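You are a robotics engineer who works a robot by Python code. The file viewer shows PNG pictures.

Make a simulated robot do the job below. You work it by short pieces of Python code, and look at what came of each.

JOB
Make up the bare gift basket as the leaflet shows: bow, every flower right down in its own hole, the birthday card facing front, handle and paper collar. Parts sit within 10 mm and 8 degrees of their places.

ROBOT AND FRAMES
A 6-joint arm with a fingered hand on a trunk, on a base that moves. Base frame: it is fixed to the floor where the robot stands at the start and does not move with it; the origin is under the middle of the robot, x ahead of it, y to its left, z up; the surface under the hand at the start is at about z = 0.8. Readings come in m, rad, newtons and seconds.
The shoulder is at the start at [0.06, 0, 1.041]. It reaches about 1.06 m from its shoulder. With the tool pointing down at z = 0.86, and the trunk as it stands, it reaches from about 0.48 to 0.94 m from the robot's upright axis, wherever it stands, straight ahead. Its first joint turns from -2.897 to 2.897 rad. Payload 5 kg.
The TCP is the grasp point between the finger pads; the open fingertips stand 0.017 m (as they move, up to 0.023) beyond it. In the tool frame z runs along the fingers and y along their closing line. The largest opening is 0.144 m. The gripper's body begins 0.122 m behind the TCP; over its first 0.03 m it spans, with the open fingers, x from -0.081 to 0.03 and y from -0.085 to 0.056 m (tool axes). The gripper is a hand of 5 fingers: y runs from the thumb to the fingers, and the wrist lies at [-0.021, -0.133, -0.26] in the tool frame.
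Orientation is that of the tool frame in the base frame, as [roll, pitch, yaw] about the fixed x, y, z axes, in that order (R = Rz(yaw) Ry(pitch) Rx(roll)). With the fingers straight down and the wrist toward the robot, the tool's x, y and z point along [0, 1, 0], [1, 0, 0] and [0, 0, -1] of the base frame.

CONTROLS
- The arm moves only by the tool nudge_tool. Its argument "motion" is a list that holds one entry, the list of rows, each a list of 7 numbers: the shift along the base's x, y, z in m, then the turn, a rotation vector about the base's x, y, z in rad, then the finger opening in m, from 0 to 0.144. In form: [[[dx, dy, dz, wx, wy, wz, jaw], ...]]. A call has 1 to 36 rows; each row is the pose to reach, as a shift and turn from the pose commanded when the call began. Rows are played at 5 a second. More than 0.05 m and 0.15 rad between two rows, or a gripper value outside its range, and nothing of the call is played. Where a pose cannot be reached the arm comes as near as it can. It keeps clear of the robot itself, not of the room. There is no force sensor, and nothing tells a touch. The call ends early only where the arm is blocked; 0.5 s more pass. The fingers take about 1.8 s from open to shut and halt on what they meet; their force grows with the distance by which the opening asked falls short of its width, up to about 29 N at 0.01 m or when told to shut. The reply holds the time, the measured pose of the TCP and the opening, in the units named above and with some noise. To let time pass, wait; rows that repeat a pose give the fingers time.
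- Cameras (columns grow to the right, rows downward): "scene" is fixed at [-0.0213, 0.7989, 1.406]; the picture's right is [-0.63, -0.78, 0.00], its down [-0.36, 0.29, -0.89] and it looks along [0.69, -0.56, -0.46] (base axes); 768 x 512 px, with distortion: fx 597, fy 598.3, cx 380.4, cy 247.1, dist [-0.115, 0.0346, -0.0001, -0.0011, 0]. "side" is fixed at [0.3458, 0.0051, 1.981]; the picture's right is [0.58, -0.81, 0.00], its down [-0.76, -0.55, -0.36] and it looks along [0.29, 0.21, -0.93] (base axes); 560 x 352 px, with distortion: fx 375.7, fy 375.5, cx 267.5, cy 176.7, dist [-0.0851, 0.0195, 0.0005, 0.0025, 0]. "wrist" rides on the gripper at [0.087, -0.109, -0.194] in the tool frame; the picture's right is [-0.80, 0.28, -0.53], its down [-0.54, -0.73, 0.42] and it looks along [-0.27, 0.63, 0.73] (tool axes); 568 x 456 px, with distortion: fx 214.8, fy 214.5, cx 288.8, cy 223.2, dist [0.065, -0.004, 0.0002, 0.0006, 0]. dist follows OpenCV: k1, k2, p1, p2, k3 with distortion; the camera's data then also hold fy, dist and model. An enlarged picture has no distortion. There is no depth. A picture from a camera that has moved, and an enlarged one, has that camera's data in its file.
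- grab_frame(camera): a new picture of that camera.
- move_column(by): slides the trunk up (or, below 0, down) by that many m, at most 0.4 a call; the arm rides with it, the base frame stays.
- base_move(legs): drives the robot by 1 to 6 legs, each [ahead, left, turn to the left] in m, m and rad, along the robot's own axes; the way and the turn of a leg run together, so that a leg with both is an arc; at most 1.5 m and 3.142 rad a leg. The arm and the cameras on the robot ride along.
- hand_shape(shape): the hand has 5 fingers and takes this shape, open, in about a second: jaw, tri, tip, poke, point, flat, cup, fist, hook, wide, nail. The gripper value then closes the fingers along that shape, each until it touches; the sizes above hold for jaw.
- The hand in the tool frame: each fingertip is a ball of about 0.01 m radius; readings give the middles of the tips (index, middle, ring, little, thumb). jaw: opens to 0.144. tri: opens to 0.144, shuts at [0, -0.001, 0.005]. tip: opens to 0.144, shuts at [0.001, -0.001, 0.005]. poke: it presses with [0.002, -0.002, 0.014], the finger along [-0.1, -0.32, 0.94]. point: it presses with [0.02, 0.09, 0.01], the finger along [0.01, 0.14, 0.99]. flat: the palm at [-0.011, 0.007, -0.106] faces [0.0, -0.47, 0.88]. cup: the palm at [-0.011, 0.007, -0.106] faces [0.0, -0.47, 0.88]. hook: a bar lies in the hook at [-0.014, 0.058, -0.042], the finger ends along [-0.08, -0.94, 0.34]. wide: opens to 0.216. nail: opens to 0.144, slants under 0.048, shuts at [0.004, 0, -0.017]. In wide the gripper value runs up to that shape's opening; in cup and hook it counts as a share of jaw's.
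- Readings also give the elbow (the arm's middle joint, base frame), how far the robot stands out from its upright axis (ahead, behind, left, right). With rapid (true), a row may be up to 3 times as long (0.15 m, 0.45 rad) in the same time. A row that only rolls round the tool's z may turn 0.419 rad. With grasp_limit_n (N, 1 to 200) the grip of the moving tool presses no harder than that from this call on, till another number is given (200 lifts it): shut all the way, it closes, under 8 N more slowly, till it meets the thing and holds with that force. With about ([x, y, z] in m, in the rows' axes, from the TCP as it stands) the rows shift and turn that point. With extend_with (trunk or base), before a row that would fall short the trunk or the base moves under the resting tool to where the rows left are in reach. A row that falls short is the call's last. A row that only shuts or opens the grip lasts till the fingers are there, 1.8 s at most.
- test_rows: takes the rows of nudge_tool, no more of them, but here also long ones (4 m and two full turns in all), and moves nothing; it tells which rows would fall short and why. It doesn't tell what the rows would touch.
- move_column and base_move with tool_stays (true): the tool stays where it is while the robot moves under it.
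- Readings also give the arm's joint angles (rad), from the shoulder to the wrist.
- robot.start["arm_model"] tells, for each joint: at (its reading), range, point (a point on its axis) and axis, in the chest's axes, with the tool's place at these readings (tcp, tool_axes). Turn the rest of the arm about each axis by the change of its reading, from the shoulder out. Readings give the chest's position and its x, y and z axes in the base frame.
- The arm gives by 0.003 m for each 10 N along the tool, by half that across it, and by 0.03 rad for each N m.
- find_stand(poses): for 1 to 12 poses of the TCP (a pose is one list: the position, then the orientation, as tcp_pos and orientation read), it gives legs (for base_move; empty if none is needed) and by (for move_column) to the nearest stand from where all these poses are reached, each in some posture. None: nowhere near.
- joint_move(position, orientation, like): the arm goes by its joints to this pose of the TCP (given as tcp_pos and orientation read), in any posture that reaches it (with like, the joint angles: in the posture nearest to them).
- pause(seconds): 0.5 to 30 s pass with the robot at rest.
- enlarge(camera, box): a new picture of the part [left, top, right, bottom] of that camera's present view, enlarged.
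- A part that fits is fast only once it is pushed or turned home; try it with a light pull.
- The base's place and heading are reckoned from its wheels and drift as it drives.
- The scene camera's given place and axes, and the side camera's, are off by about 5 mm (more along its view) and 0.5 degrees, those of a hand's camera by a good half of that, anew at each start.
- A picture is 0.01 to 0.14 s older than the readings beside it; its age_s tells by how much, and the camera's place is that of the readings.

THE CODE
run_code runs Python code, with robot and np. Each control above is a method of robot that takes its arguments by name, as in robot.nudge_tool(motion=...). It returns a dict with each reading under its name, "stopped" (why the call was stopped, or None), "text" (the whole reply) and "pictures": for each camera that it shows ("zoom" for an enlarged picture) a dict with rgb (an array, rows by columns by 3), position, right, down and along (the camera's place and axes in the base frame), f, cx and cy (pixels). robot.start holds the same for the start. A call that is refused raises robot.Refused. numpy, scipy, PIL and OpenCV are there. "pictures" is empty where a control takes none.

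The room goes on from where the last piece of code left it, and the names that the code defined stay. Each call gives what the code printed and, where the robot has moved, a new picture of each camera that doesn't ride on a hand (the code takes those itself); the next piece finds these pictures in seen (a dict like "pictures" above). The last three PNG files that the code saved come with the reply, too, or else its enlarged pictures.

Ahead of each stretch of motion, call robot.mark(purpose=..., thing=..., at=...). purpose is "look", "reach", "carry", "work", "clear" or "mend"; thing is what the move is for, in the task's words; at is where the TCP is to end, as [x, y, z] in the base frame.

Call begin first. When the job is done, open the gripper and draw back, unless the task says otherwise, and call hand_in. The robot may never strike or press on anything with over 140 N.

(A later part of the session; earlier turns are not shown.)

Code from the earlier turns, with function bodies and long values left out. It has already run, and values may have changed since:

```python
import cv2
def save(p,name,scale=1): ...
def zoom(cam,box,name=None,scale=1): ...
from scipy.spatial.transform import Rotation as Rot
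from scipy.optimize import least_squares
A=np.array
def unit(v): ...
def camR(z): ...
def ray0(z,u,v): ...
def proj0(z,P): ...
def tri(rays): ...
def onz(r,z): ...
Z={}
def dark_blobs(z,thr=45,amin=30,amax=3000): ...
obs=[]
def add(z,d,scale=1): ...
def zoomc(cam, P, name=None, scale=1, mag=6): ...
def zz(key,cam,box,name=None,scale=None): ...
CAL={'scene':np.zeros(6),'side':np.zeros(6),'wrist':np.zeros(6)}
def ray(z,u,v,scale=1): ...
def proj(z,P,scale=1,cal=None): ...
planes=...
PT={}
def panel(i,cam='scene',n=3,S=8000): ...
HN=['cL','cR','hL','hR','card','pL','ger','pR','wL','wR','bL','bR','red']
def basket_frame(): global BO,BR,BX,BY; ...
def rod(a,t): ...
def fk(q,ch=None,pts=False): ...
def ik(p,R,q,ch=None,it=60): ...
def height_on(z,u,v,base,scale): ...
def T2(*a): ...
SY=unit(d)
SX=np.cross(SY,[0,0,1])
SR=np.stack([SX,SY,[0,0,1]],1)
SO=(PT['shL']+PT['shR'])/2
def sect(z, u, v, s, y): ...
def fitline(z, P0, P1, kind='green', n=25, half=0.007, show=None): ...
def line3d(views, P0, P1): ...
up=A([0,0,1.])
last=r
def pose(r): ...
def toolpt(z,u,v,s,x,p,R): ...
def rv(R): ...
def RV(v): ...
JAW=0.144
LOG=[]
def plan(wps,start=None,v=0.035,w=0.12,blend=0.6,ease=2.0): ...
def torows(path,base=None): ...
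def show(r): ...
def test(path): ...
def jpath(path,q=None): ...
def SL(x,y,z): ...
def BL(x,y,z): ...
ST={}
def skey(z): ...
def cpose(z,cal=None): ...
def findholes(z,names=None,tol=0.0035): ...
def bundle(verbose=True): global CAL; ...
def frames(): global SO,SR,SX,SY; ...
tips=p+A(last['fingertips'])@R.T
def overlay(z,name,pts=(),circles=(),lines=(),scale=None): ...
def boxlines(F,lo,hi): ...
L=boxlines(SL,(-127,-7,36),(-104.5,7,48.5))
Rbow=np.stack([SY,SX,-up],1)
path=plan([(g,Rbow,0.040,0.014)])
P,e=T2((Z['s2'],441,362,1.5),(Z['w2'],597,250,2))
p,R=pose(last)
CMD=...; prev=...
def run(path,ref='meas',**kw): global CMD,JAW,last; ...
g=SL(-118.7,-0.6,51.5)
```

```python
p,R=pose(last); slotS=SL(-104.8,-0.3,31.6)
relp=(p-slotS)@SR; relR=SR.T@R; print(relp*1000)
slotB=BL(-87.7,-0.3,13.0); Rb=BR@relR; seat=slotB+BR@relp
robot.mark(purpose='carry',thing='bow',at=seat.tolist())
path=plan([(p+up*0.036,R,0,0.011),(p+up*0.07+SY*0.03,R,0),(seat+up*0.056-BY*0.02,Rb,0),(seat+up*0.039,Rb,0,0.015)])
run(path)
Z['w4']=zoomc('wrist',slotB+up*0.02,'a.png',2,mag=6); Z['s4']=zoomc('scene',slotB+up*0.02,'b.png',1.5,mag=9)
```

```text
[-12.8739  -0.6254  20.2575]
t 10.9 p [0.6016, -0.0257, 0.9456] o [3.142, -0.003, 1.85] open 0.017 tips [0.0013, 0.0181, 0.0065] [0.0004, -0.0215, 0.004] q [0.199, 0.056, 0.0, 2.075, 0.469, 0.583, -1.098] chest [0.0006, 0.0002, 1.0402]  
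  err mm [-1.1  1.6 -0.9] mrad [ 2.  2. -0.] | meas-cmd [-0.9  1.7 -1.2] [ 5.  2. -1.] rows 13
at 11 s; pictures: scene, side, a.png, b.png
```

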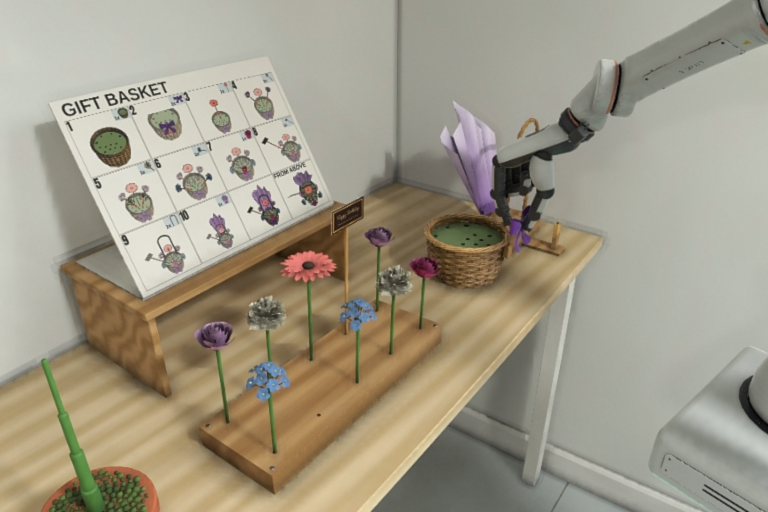

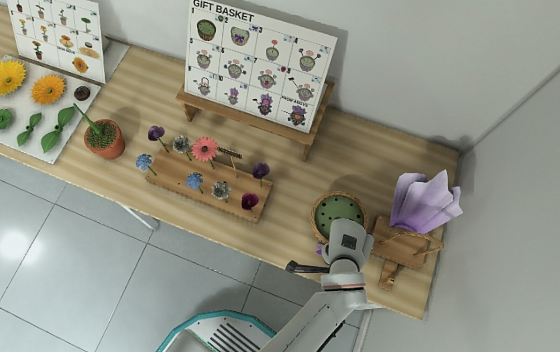

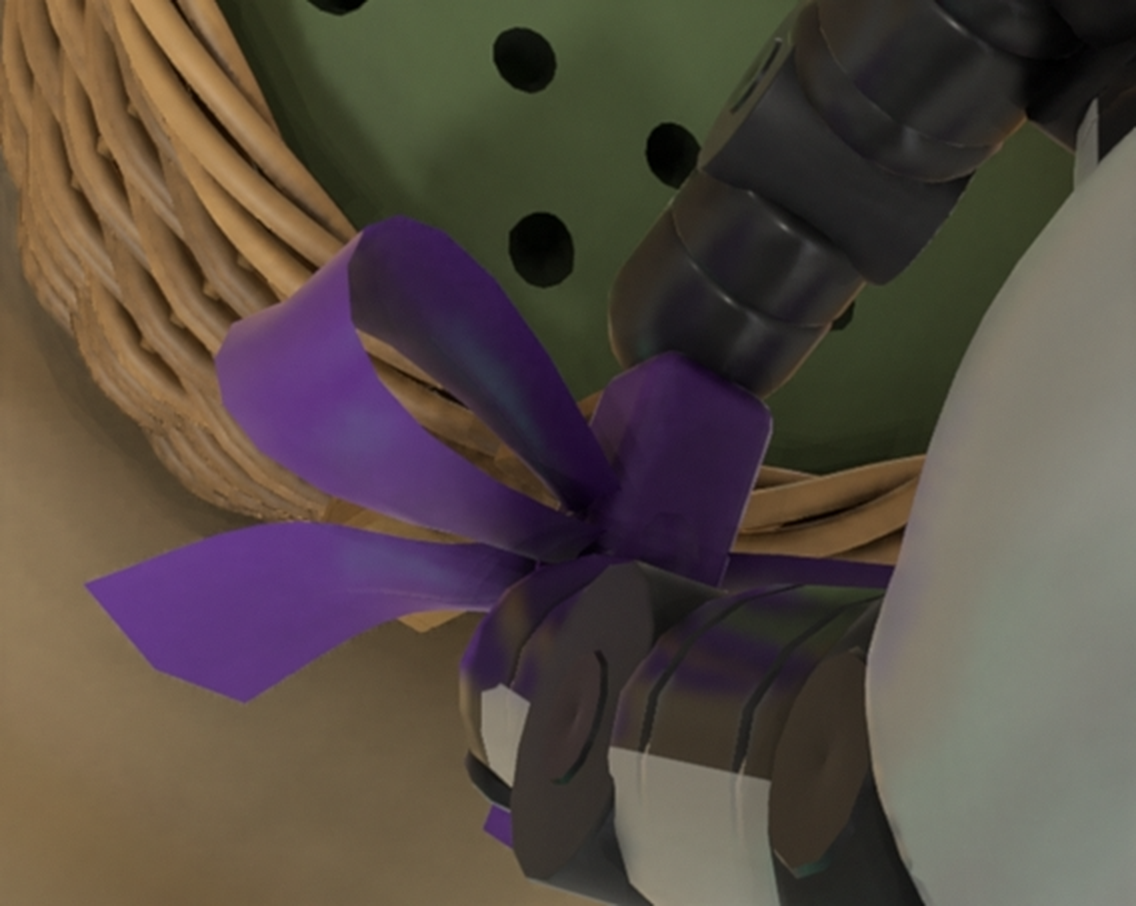

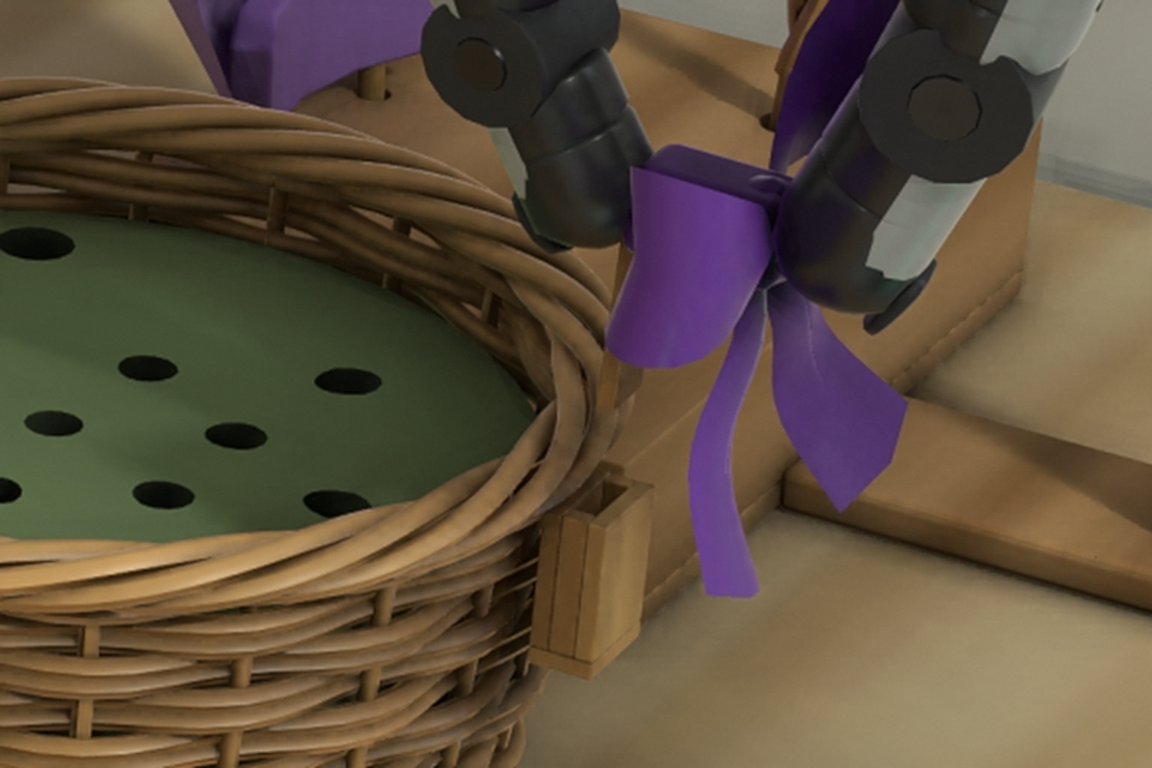

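```python
def addholes(mag=3.5,names=None,tol=0.004,at=None):
    zw=zoomc('wrist',BO if at is None else at,mag=mag); hw=findholes(zw,names,tol=tol)
    for n in hw: obs.append((n,zw,*hw[n][0]))
    print('holes',list(hw),np.mean([hw[n][1] for n in hw],0) if hw else '')
    return zw
addholes(); bundle(); print(BO)
def avgzoom(cam,P,mag,n=6):
    z=zoomc(cam,P,mag=mag); acc=z['rgb'].astype(float)
    for i in range(n-1): acc+=zoomc(cam,P,mag=mag)['rgb']
    z['rgb']=(acc/n).round().astype(np.uint8); return z
def gam(z,g=0.6):
    y=dict(z); y['rgb']=((z['rgb']/255.)**g*255).astype(np.uint8); return y
p,R=pose(last); slotB=BL(-87.7,-0.3,13.0)
def TAB(x,y,z): return p+R@relR.T@(A([x,y,z])/1000-relp)
print('tab bottom',(TAB(0,0,-21)-BO)@BR*1000)
L=boxlines(TAB,(-1.2,-5,-21),(1.2,5,4))+boxlines(BL,(-89.4,-5.9,13),(-86,5.3,13))
z=avgzoom('scene',slotB+up*0.018,18); overlay(gam(z),'a.png',lines=L); overlay(gam(z),'b.png'); Z['s5']=z
z=avgzoom('wrist',slotB+up*0.018,12); overlay(gam(z),'c.png',lines=L); Z['w5']=z
```

```text
holes ['cL', 'cR', 'hL', 'card', 'pL', 'ger', 'wL', 'bL', 'red'] [0.7464 1.0911 0.    ]
{'scene': array([-3.6,  1.6, -9.2, -0.2, -3.5,  1.8]), 'side': array([-2.8,  1.5,  0.3, -4.1, -2.3, -4.4]), 'wrist': array([-0.3, -0.8, -0.5,  0.8,  0.3, -0.7])} rms 0.290774343435714
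stations [[ 0.11 -0.2   0.01  1.2   0.25  0.43]
 [ 0.04  0.27 -0.04 -0.85  0.21 -0.16]
 [-0.18 -0.05  0.02 -0.03 -0.44 -0.33]]
  big shL side [2.5945 0.0387]
[0.6984 0.0016 0.8742]
tab bottom [-87.6914   1.0892  30.1133]
at 11 s; pictures: a.png, b.png, c.png
```

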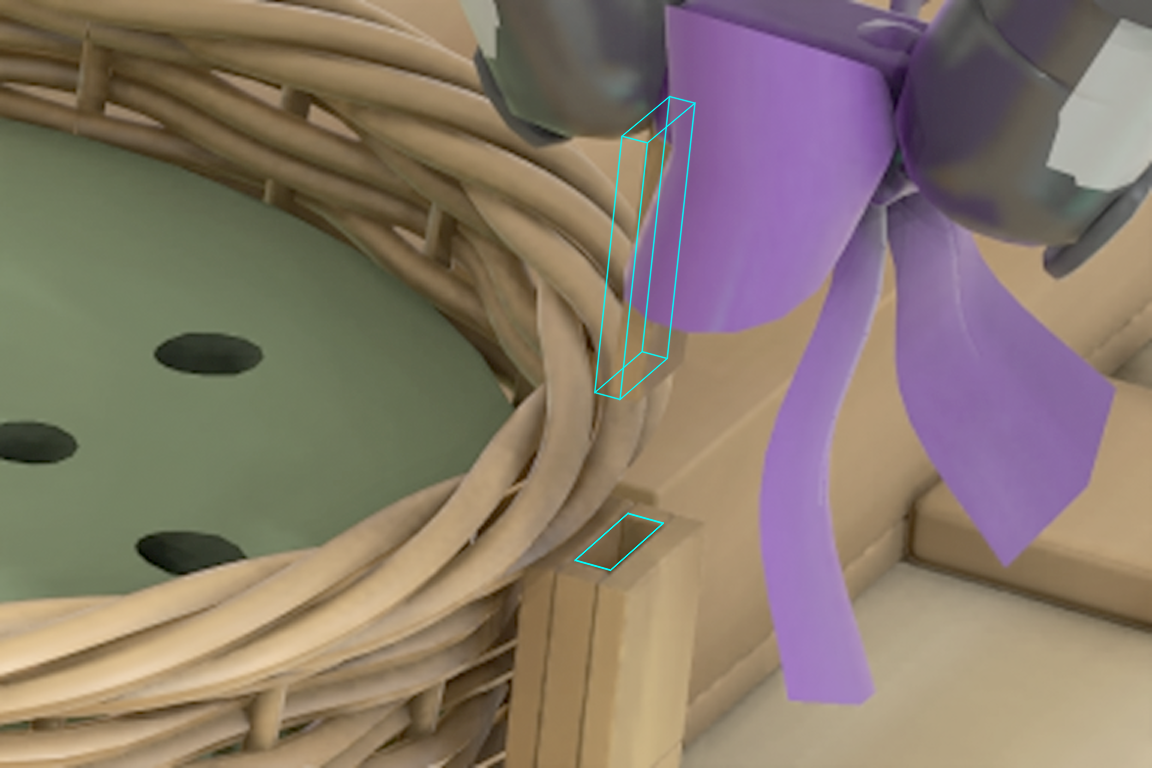

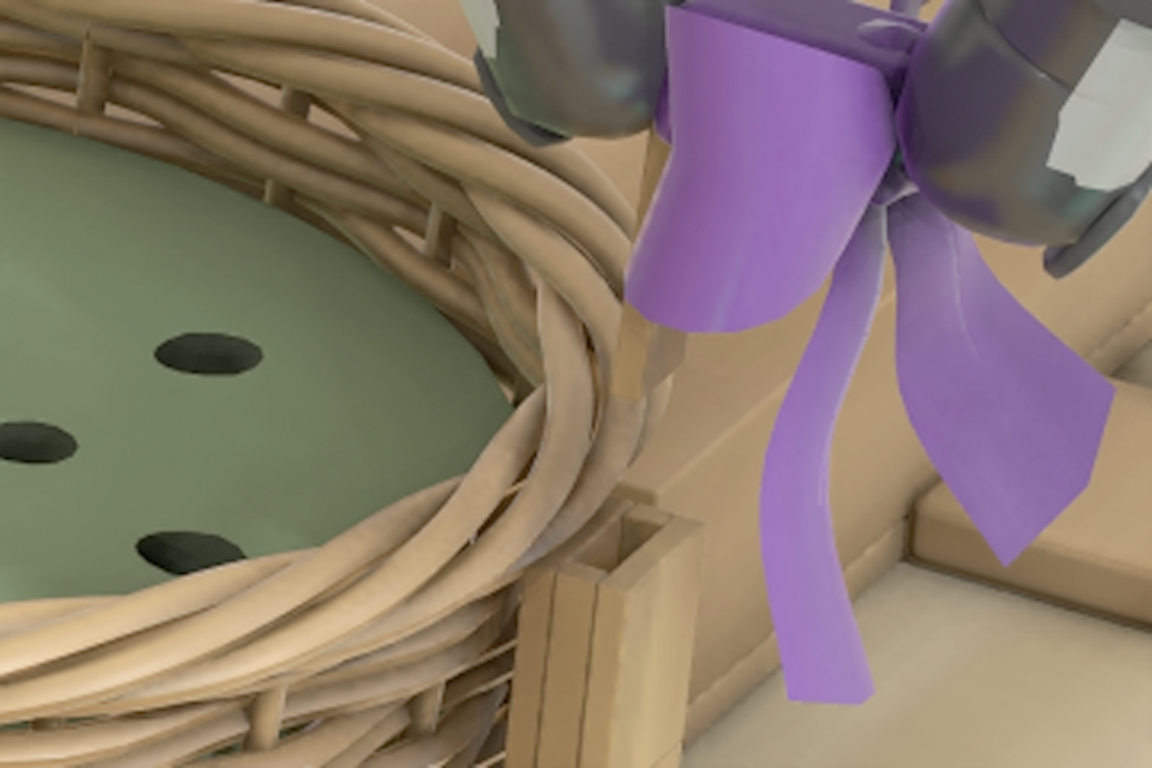

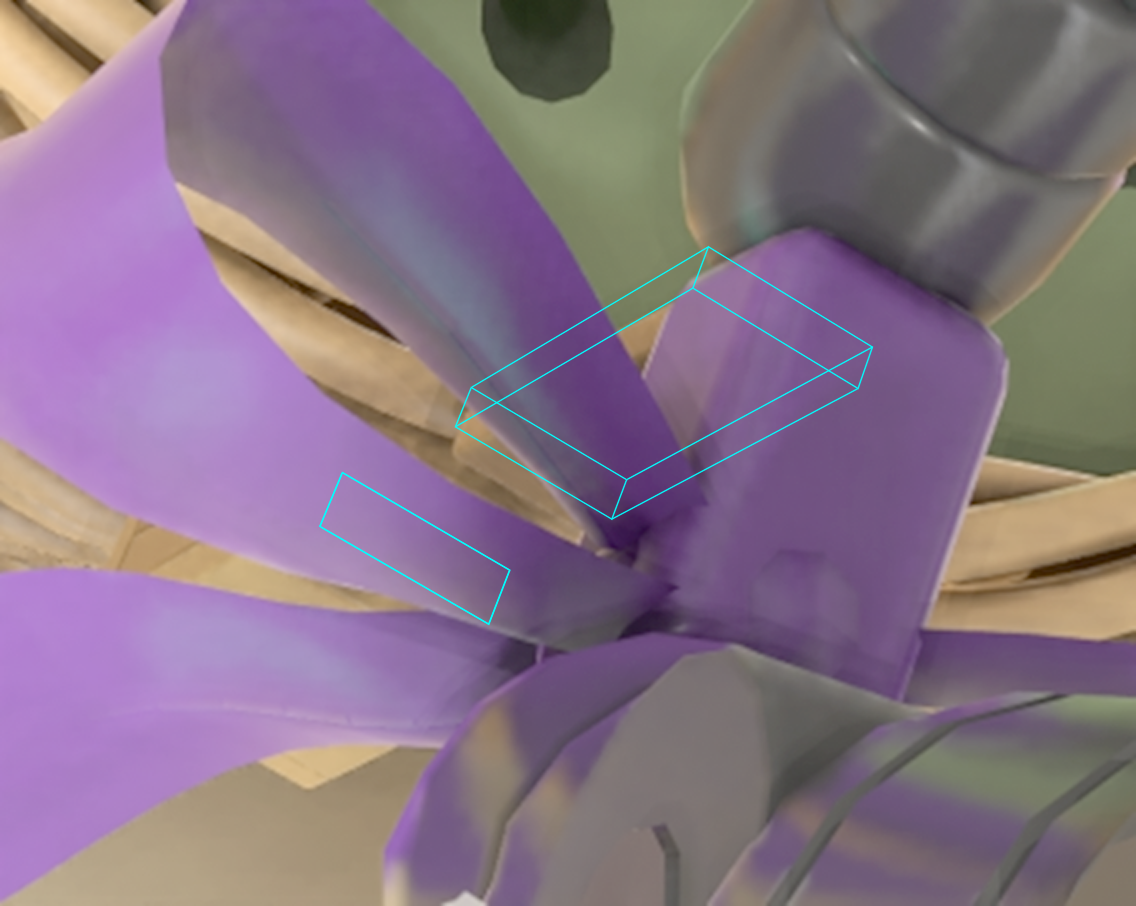

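```python
def loc(P): return np.round((P-BO)@BR*1000,1)
P,e=T2((Z['s5'],641,400,1.5),(Z['w5'],454,455,2)); print('tab FL',loc(P),e); tz=P[2]
for q in [(610,394),(683,360)]: print(loc(onz(ray(Z['s5'],*q,1.5),tz)))
for q in [(568,560),(609,572),(625,513),(666,526)]: print('slot',loc(onz(ray(Z['s5'],*q,1.5),BO[2]+0.013)))
for n in ['pkFL','pkFR','pkBL','pkoFL','pkoFR']: print(n,loc(PT[n]))
def sectB(z,u,v,s,y):
    o,dd=ray(z,u,v,s); t=(y/1000-(o-BO)@BY)/(dd@BY); return loc(o+t*dd)
y=loc(P)[1]; print('tab back edge',sectB(Z['s5'],610,390,1.5,y),sectB(Z['s5'],649,130,1.5,y))
print('pocket edge',sectB(Z['s5'],555,578,1.5,8.5),sectB(Z['s5'],536,760,1.5,8.5))
```

```text
tab FL [-90.6   5.6  30.4] 0.2
[-88.    6.2  30.4]
[-90.5  -3.8  30.4]
slot [-85.5   5.7  13. ]
slot [-89.5   5.8  13. ]
slot [-85.8  -5.8  13. ]
slot [-89.9  -5.5  13. ]
pkFL [-89.4   5.2  12.8]
pkFR [-89.7  -6.   13. ]
pkBL [-86.1   5.4  13.2]
pkoFL [-91.8   8.6  13. ]
pkoFR [-92.3  -8.7  12.8]
tab back edge [-87.7   5.6  30.5] [-88.8   5.6  56.1]
pocket edge [-85.6   8.5  12.4] [-85.6   8.5  -5.9]
at 11 s; pictures: none, as the robot has not moved
```

```python
p,R=pose(last); tb=BL(-89.3,1.0,30.4); tabT=(tb-p)@R
Rn=RV(BY*0.04)@R
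tgt=BL(-87.8,0,15.5); pn=tgt-Rn@tabT
run(plan([(pn+up*0.008,Rn,0,0.005),(pn,Rn,0,0.005)],ease=1))
p,R=pose(last); print('tab',loc(p+R@tabT))
z=avgzoom('scene',slotB+up*0.008,18); overlay(gam(z),'a.png'); Z['s5']=z
z=avgzoom('wrist',slotB+up*0.008,12); overlay(gam(z),'b.png',lines=boxlines(BL,(-89.7,-5.7,13),(-85.7,5.7,13))); Z['w5']=z
```

```text
t 11.9 p [0.6036, -0.0272, 0.9324] o [-3.103, 0.005, 1.85] open 0.0174 tips [0.0013, 0.0181, 0.0065] [0.0004, -0.0215, 0.004] q [0.183, 0.098, 0.0, 2.051, 0.405, 0.581, -1.037] chest [0.0007, 0.0003, 1.0402]  
  err mm [-1.3 -1.4  1.3] mrad [-7. -4.  0.] | meas-cmd [-2.2  0.3  0. ] [-3. -2. -1.] rows 4
tab [-89.4  -1.3  16.8]
at 12 s; pictures: scene, side, a.png, b.png
```

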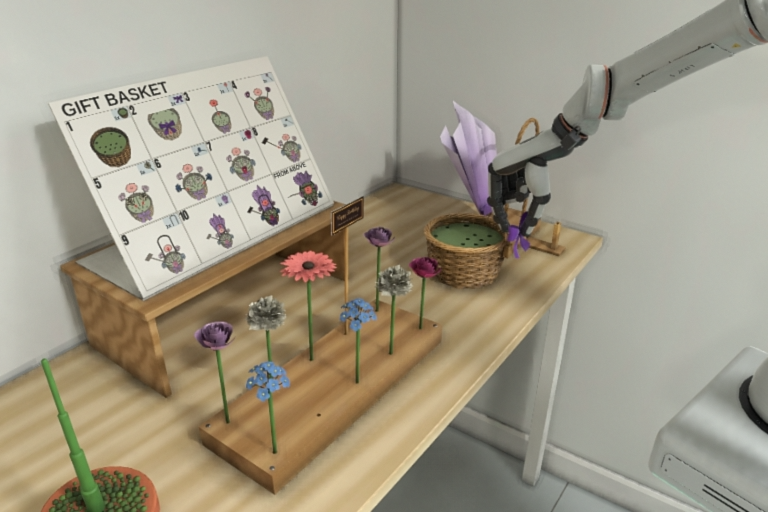

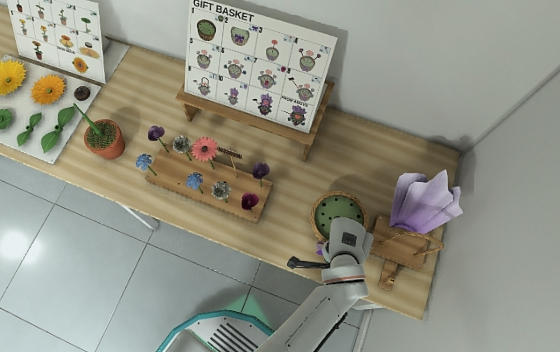

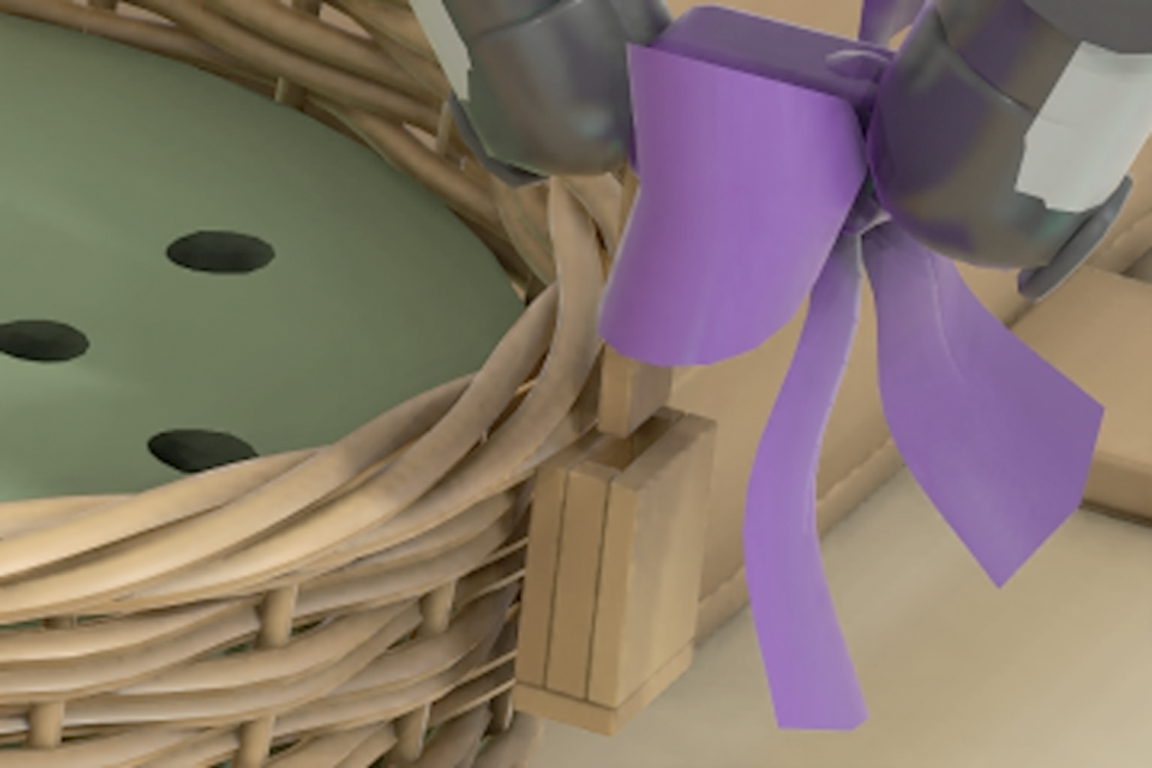

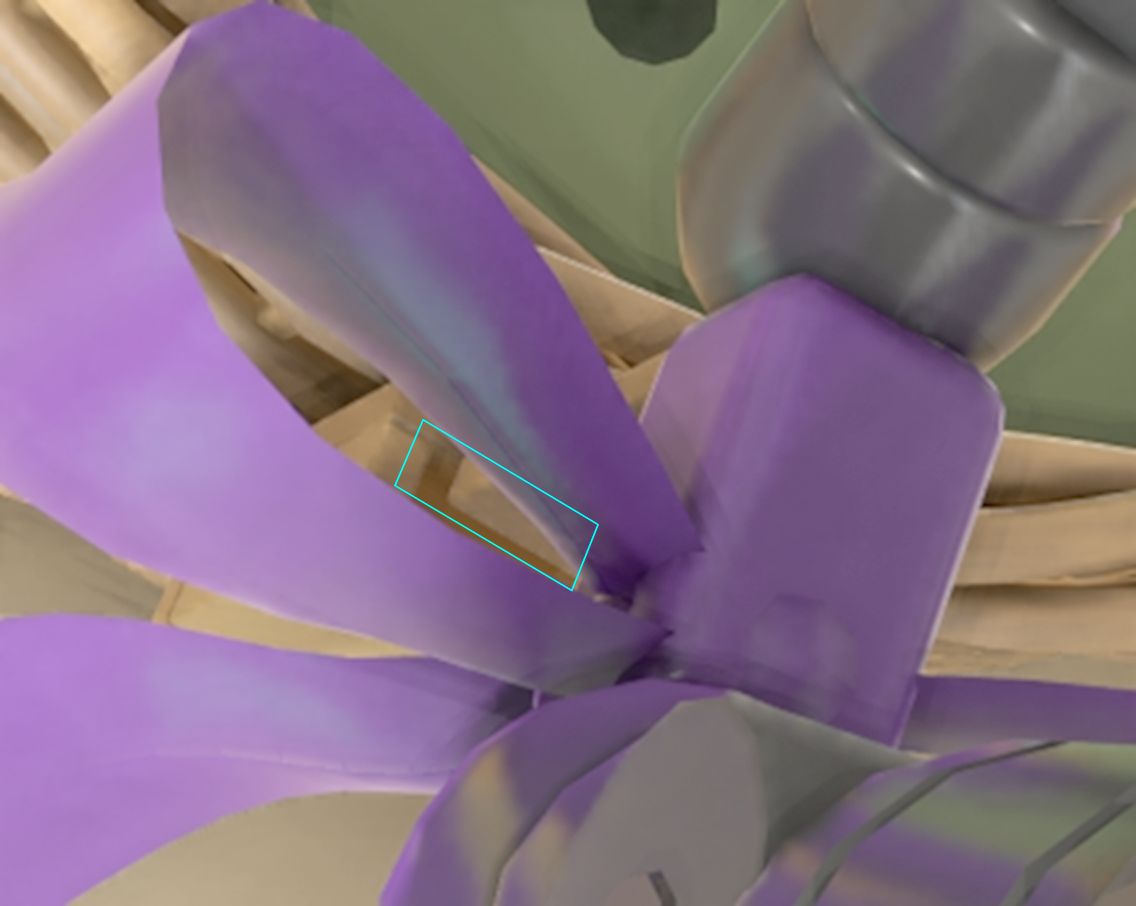

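```python
import inspect
SIGST=[.0006,.0006,.0006,.002,.002,.002]
def bundle(verbose=True):
    global CAL
    names=sorted(set(o[0] for o in obs)); idx={n:i for i,n in enumerate(names)}
    sts=list(dict.fromkeys(skey(o[1]) for o in obs if o[1]['cam']=='wrist')); si={s:i+1 for i,s in enumerate(sts)}; si[None]=0
    for n in names:
        if n not in PT:
            rs=[ray(z,u,v) for m,z,u,v in obs if m==n]; PT[n]=tri(rs)[0] if len(rs)>1 and np.linalg.norm(rs[0][0]-rs[-1][0])>.05 else onz(rs[0],0.85)
    x0=np.concatenate([CAL['scene'],CAL['side'],CAL['wrist']]+[ST.get(s,np.zeros(6)) for s in sts]+[PT[n] for n in names]); m=18+6*len(sts)
    sig=A([.004,.004,.008,.006,.006,.006]*2+[.002,.002,.003,.003,.003,.003]+SIGST*len(sts))
    al=obs; ci=A([['scene','side','wrist'].index(o[1]['cam']) for o in al]); sj=A([si.get(skey(o[1]),0) for o in al]); pi_=A([idx[o[0]] for o in obs])
    R0=A([camR(o[1]) for o in al]); O=A([o[1]['position'] for o in al]); F=A([o[1]['f'] for o in al]); C=A([[o[1]['cx']-o[2],o[1]['cy']-o[3]] for o in al])
    W=A([0.35 if o[0] in HN else 0.9 for o in al])
    pls=[[idx[n] for n in pl if n in idx] for pl in planes]
    def f(x,det=False):
        c=x[:18].reshape(3,6)[ci]+np.r_[np.zeros((1,6)),x[18:m].reshape(-1,6)][sj]; P=x[m:].reshape(-1,3)
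        q=np.einsum('ni,nij->nj',np.einsum('ni,nij->nj',P[pi_]-O,R0)-c[:,:3],RV(c[:,3:]))
        r=C+F[:,None]*q[:,:2]/q[:,2:]
        if det: return r
        return np.concatenate([(r/W[:,None]).ravel(),x[:m]/sig]+[(P[pl,2]-P[pl,2].mean())/0.0001 for pl in pls if pl])
    x=least_squares(f,x0,loss='soft_l1',f_scale=2,x_scale=0.001,max_nfev=25).x; CAL={'scene':x[:6],'side':x[6:12],'wrist':x[12:18]}
    for i,s in enumerate(sts): ST[s]=x[18+6*i:24+6*i]
    for n in names: PT[n]=x[m:].reshape(-1,3)[idx[n]]
    r=f(x,True)
    if verbose:
        print({k:np.round(v*1000,1) for k,v in CAL.items()},'rms',np.sqrt((r**2).mean()))
        print('stations',np.round(x[18:m].reshape(-1,6)[-4:]*1000,2))
        for o,e in zip(al,r):
            if np.abs(e).max()>3: print('  big',o[0],o[1]['cam'],e)
    frames()
addholes(); bundle(); print(BO)
P,e=T2((Z['s5'],627,438,1.5),(Z['w5'],449,497,2)); print('tab FL',loc(P),e); tz=P[2]
for q in [(598,431),(668,401)]: print(loc(onz(ray(Z['s5'],*q,1.5),tz)))
for q in [(584,458),(622,470),(678,424)]: print('slot',loc(onz(ray(Z['s5'],*q,1.5),BO[2]+0.013)))
print('slot w',loc(onz(ray(Z['w5'],412,492,2),BO[2]+0.013)))
def truepose():
    p,R=pose(last); w=robot.grab_frame(camera='wrist')['pictures']['wrist']; w['cam']='wrist'; s=ST.get(skey(w),np.zeros(6))
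    R0=camR(w); dR=R0@RV(s[3:])@R0.T; o=A(w['position']); return o+R0@s[:3]+dR@(p-o),dR@R
pt,Rt=truepose(); print('true-meas',(pt-p)*1000,rv(Rt@R.T)*1000,'true-cmd',(pt-CMD[0])*1000)
```

```text
holes ['cL', 'hL', 'card', 'pL', 'ger', 'wL', 'bL', 'red'] [-0.8354 -1.2253  0.    ]
{'scene': array([-3.1,  1. , -6.7, -0.1, -3.1,  1.7]), 'side': array([-1.4,  1.4,  1.6, -4.6, -2.4, -4.3]), 'wrist': array([ 0.3, -0.7,  0. ,  1. ,  0.7, -0.8])} rms 0.2803677101555029
stations [[ 0.25 -0.24  0.27  0.67  0.14  0.32]
 [-0.21  0.08 -0.11 -0.2  -0.32 -0.36]
 [ 0.1   0.61 -0.28 -1.22  0.66 -0.79]
 [-0.12 -0.48  0.12  1.19 -0.19  0.45]]
[0.6985 0.0005 0.8746]
tab FL [-89.    4.5  15.7] 0.4
[-86.5   4.8  15.7]
[-89.2  -4.2  15.7]
slot [-85.7   5.4  13. ]
slot [-89.5   5.6  13. ]
slot [-89.8  -5.5  13. ]
slot w [-88.4   5.6  13. ]
true-meas [0.446  0.6567 0.0626] [ 1.0048 -0.7138  0.3607] true-cmd [-1.7778  0.9331  0.1043]
at 12 s; pictures: 183_zoom.png
```

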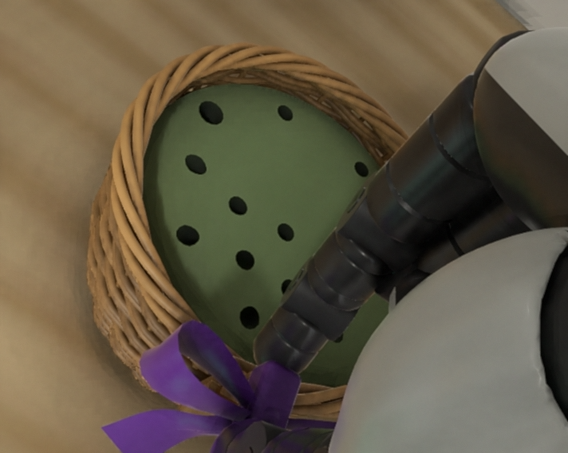

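```python
def go(wps,kw={},**pk):
    path=plan(wps,start=(CMD[0],CMD[1],JAW),**pk); return run(path,ref='cmd',**kw)
go([(CMD[0]-up*0.0115,None,0,0.004)],ease=1)
z=avgzoom('scene',slotB+up*0.008,14); overlay(gam(z),'a.png')
z=avgzoom('wrist',slotB+up*0.008,8); overlay(gam(z),'b.png')
```

```text
t 13.0 p [0.6051, -0.0274, 0.921] o [-3.106, 0.005, 1.849] open 0.0187 tips [0.0013, 0.0181, 0.0065] [0.0008, -0.0203, 0.0043] q [0.185, 0.112, 0.0, 2.063, 0.443, 0.553, -1.066] chest [0.0007, 0.0003, 1.0402]  
  err mm [-0.7  0.1  0.1] mrad [-2. -5. -2.] | meas-cmd [-0.7  0.1  0.1] [-2. -5. -2.] rows 4
at 13 s; pictures: scene, side, a.png, b.png
```

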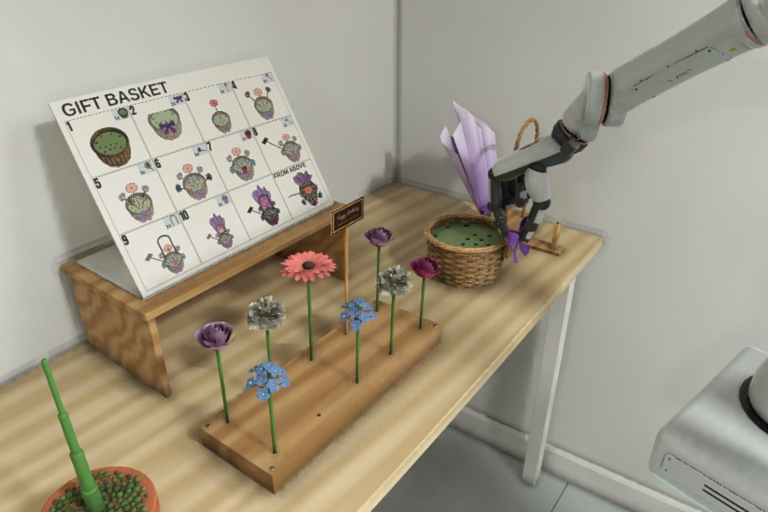

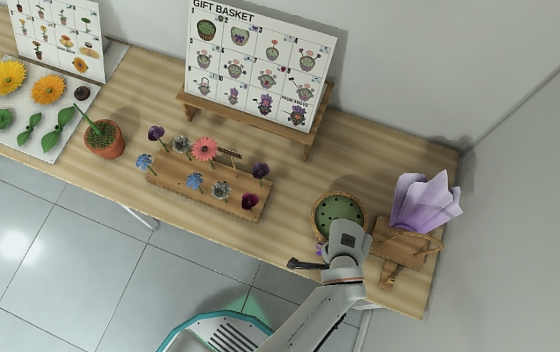

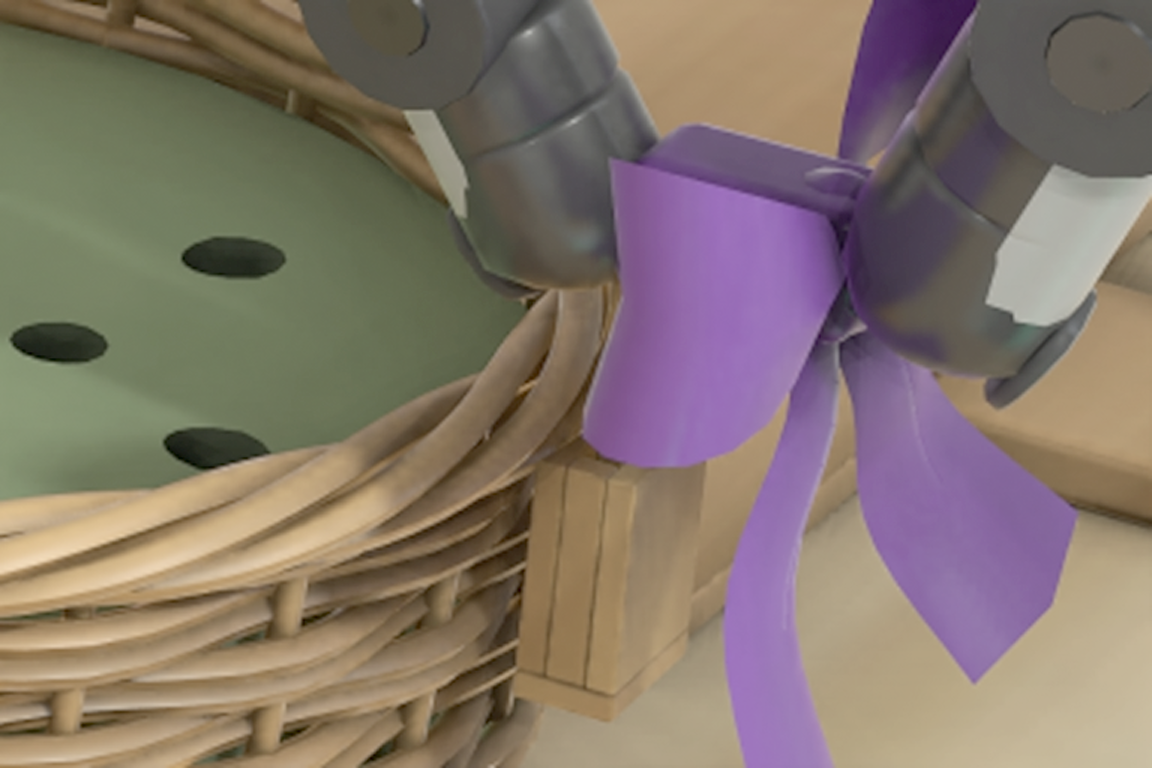

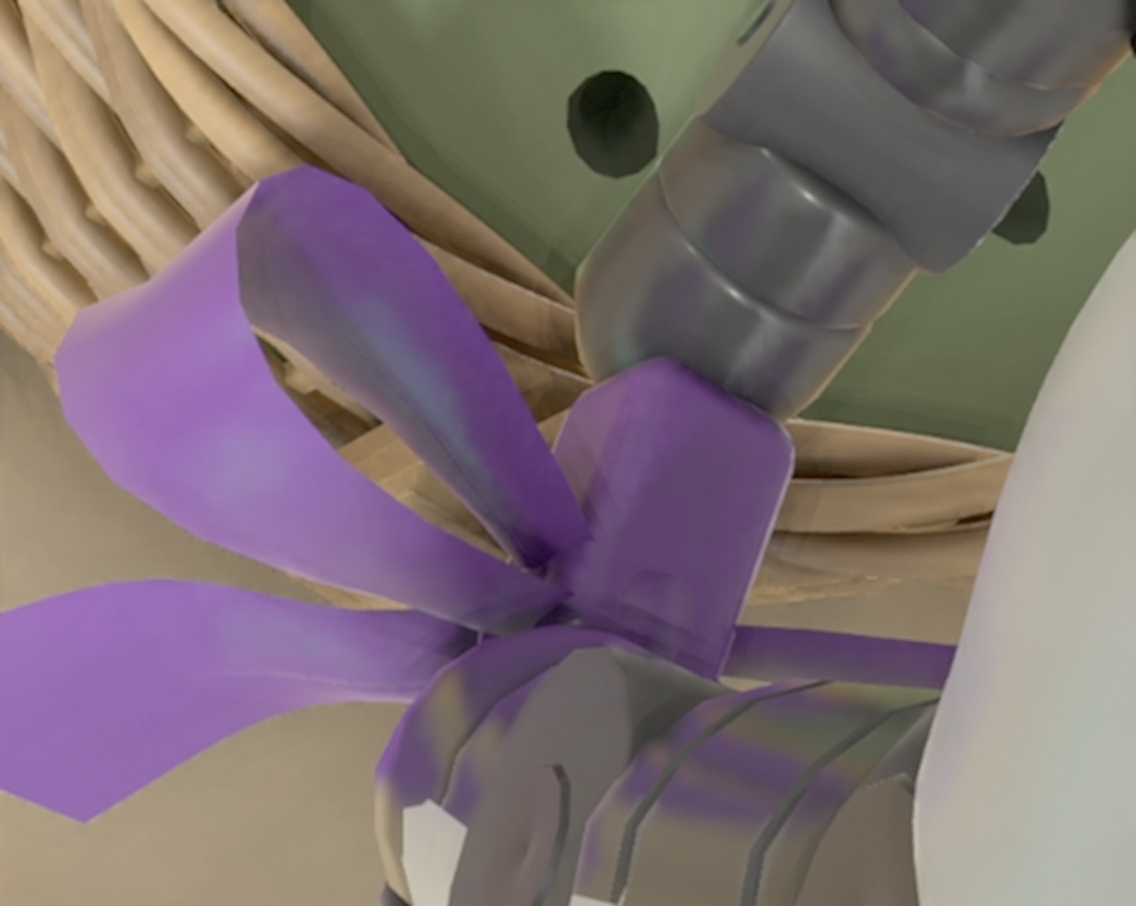

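```python
def basketcheck():
    for cam in ['scene','side']:
        z=zoomc(cam,BO); h=findholes(z)
        print(cam,len(h),np.round(np.mean([h[n][1] for n in h],0)@BR,2) if h else '')
basketcheck()
robot.mark(purpose='clear',thing='bow',at=CMD[0].tolist())
run([(CMD[0],CMD[1],0.032)],ref='cmd')
z=avgzoom('scene',slotB+up*0.008,14); overlay(gam(z),'a.png',lines=boxlines(BL,(-110,-7,17.4),(-87.5,7,29.9))); Z['s6']=z
z=avgzoom('wrist',slotB+up*0.008,8); overlay(gam(z),'b.png'); Z['w6']=z
```

```text
scene 8 [0.03 0.02 0.  ]
side 6 [0.01 0.   0.  ]
t 14.5 p [0.6047, -0.0266, 0.9211] o [-3.103, 0.005, 1.849] open 0.0345 tips [-0.0001, 0.027, 0.0051] [0.0001, -0.0271, 0.0043] q [0.185, 0.115, 0.0, 2.061, 0.443, 0.552, -1.065] chest [0.0007, 0.0003, 1.0402]  
  err mm [-1.1  0.9  0.2] mrad [-3. -2. -2.] | meas-cmd [-1.1  0.9  0.2] [-3. -2. -2.] rows 1
at 15 s; pictures: scene, side, a.png, b.png
```

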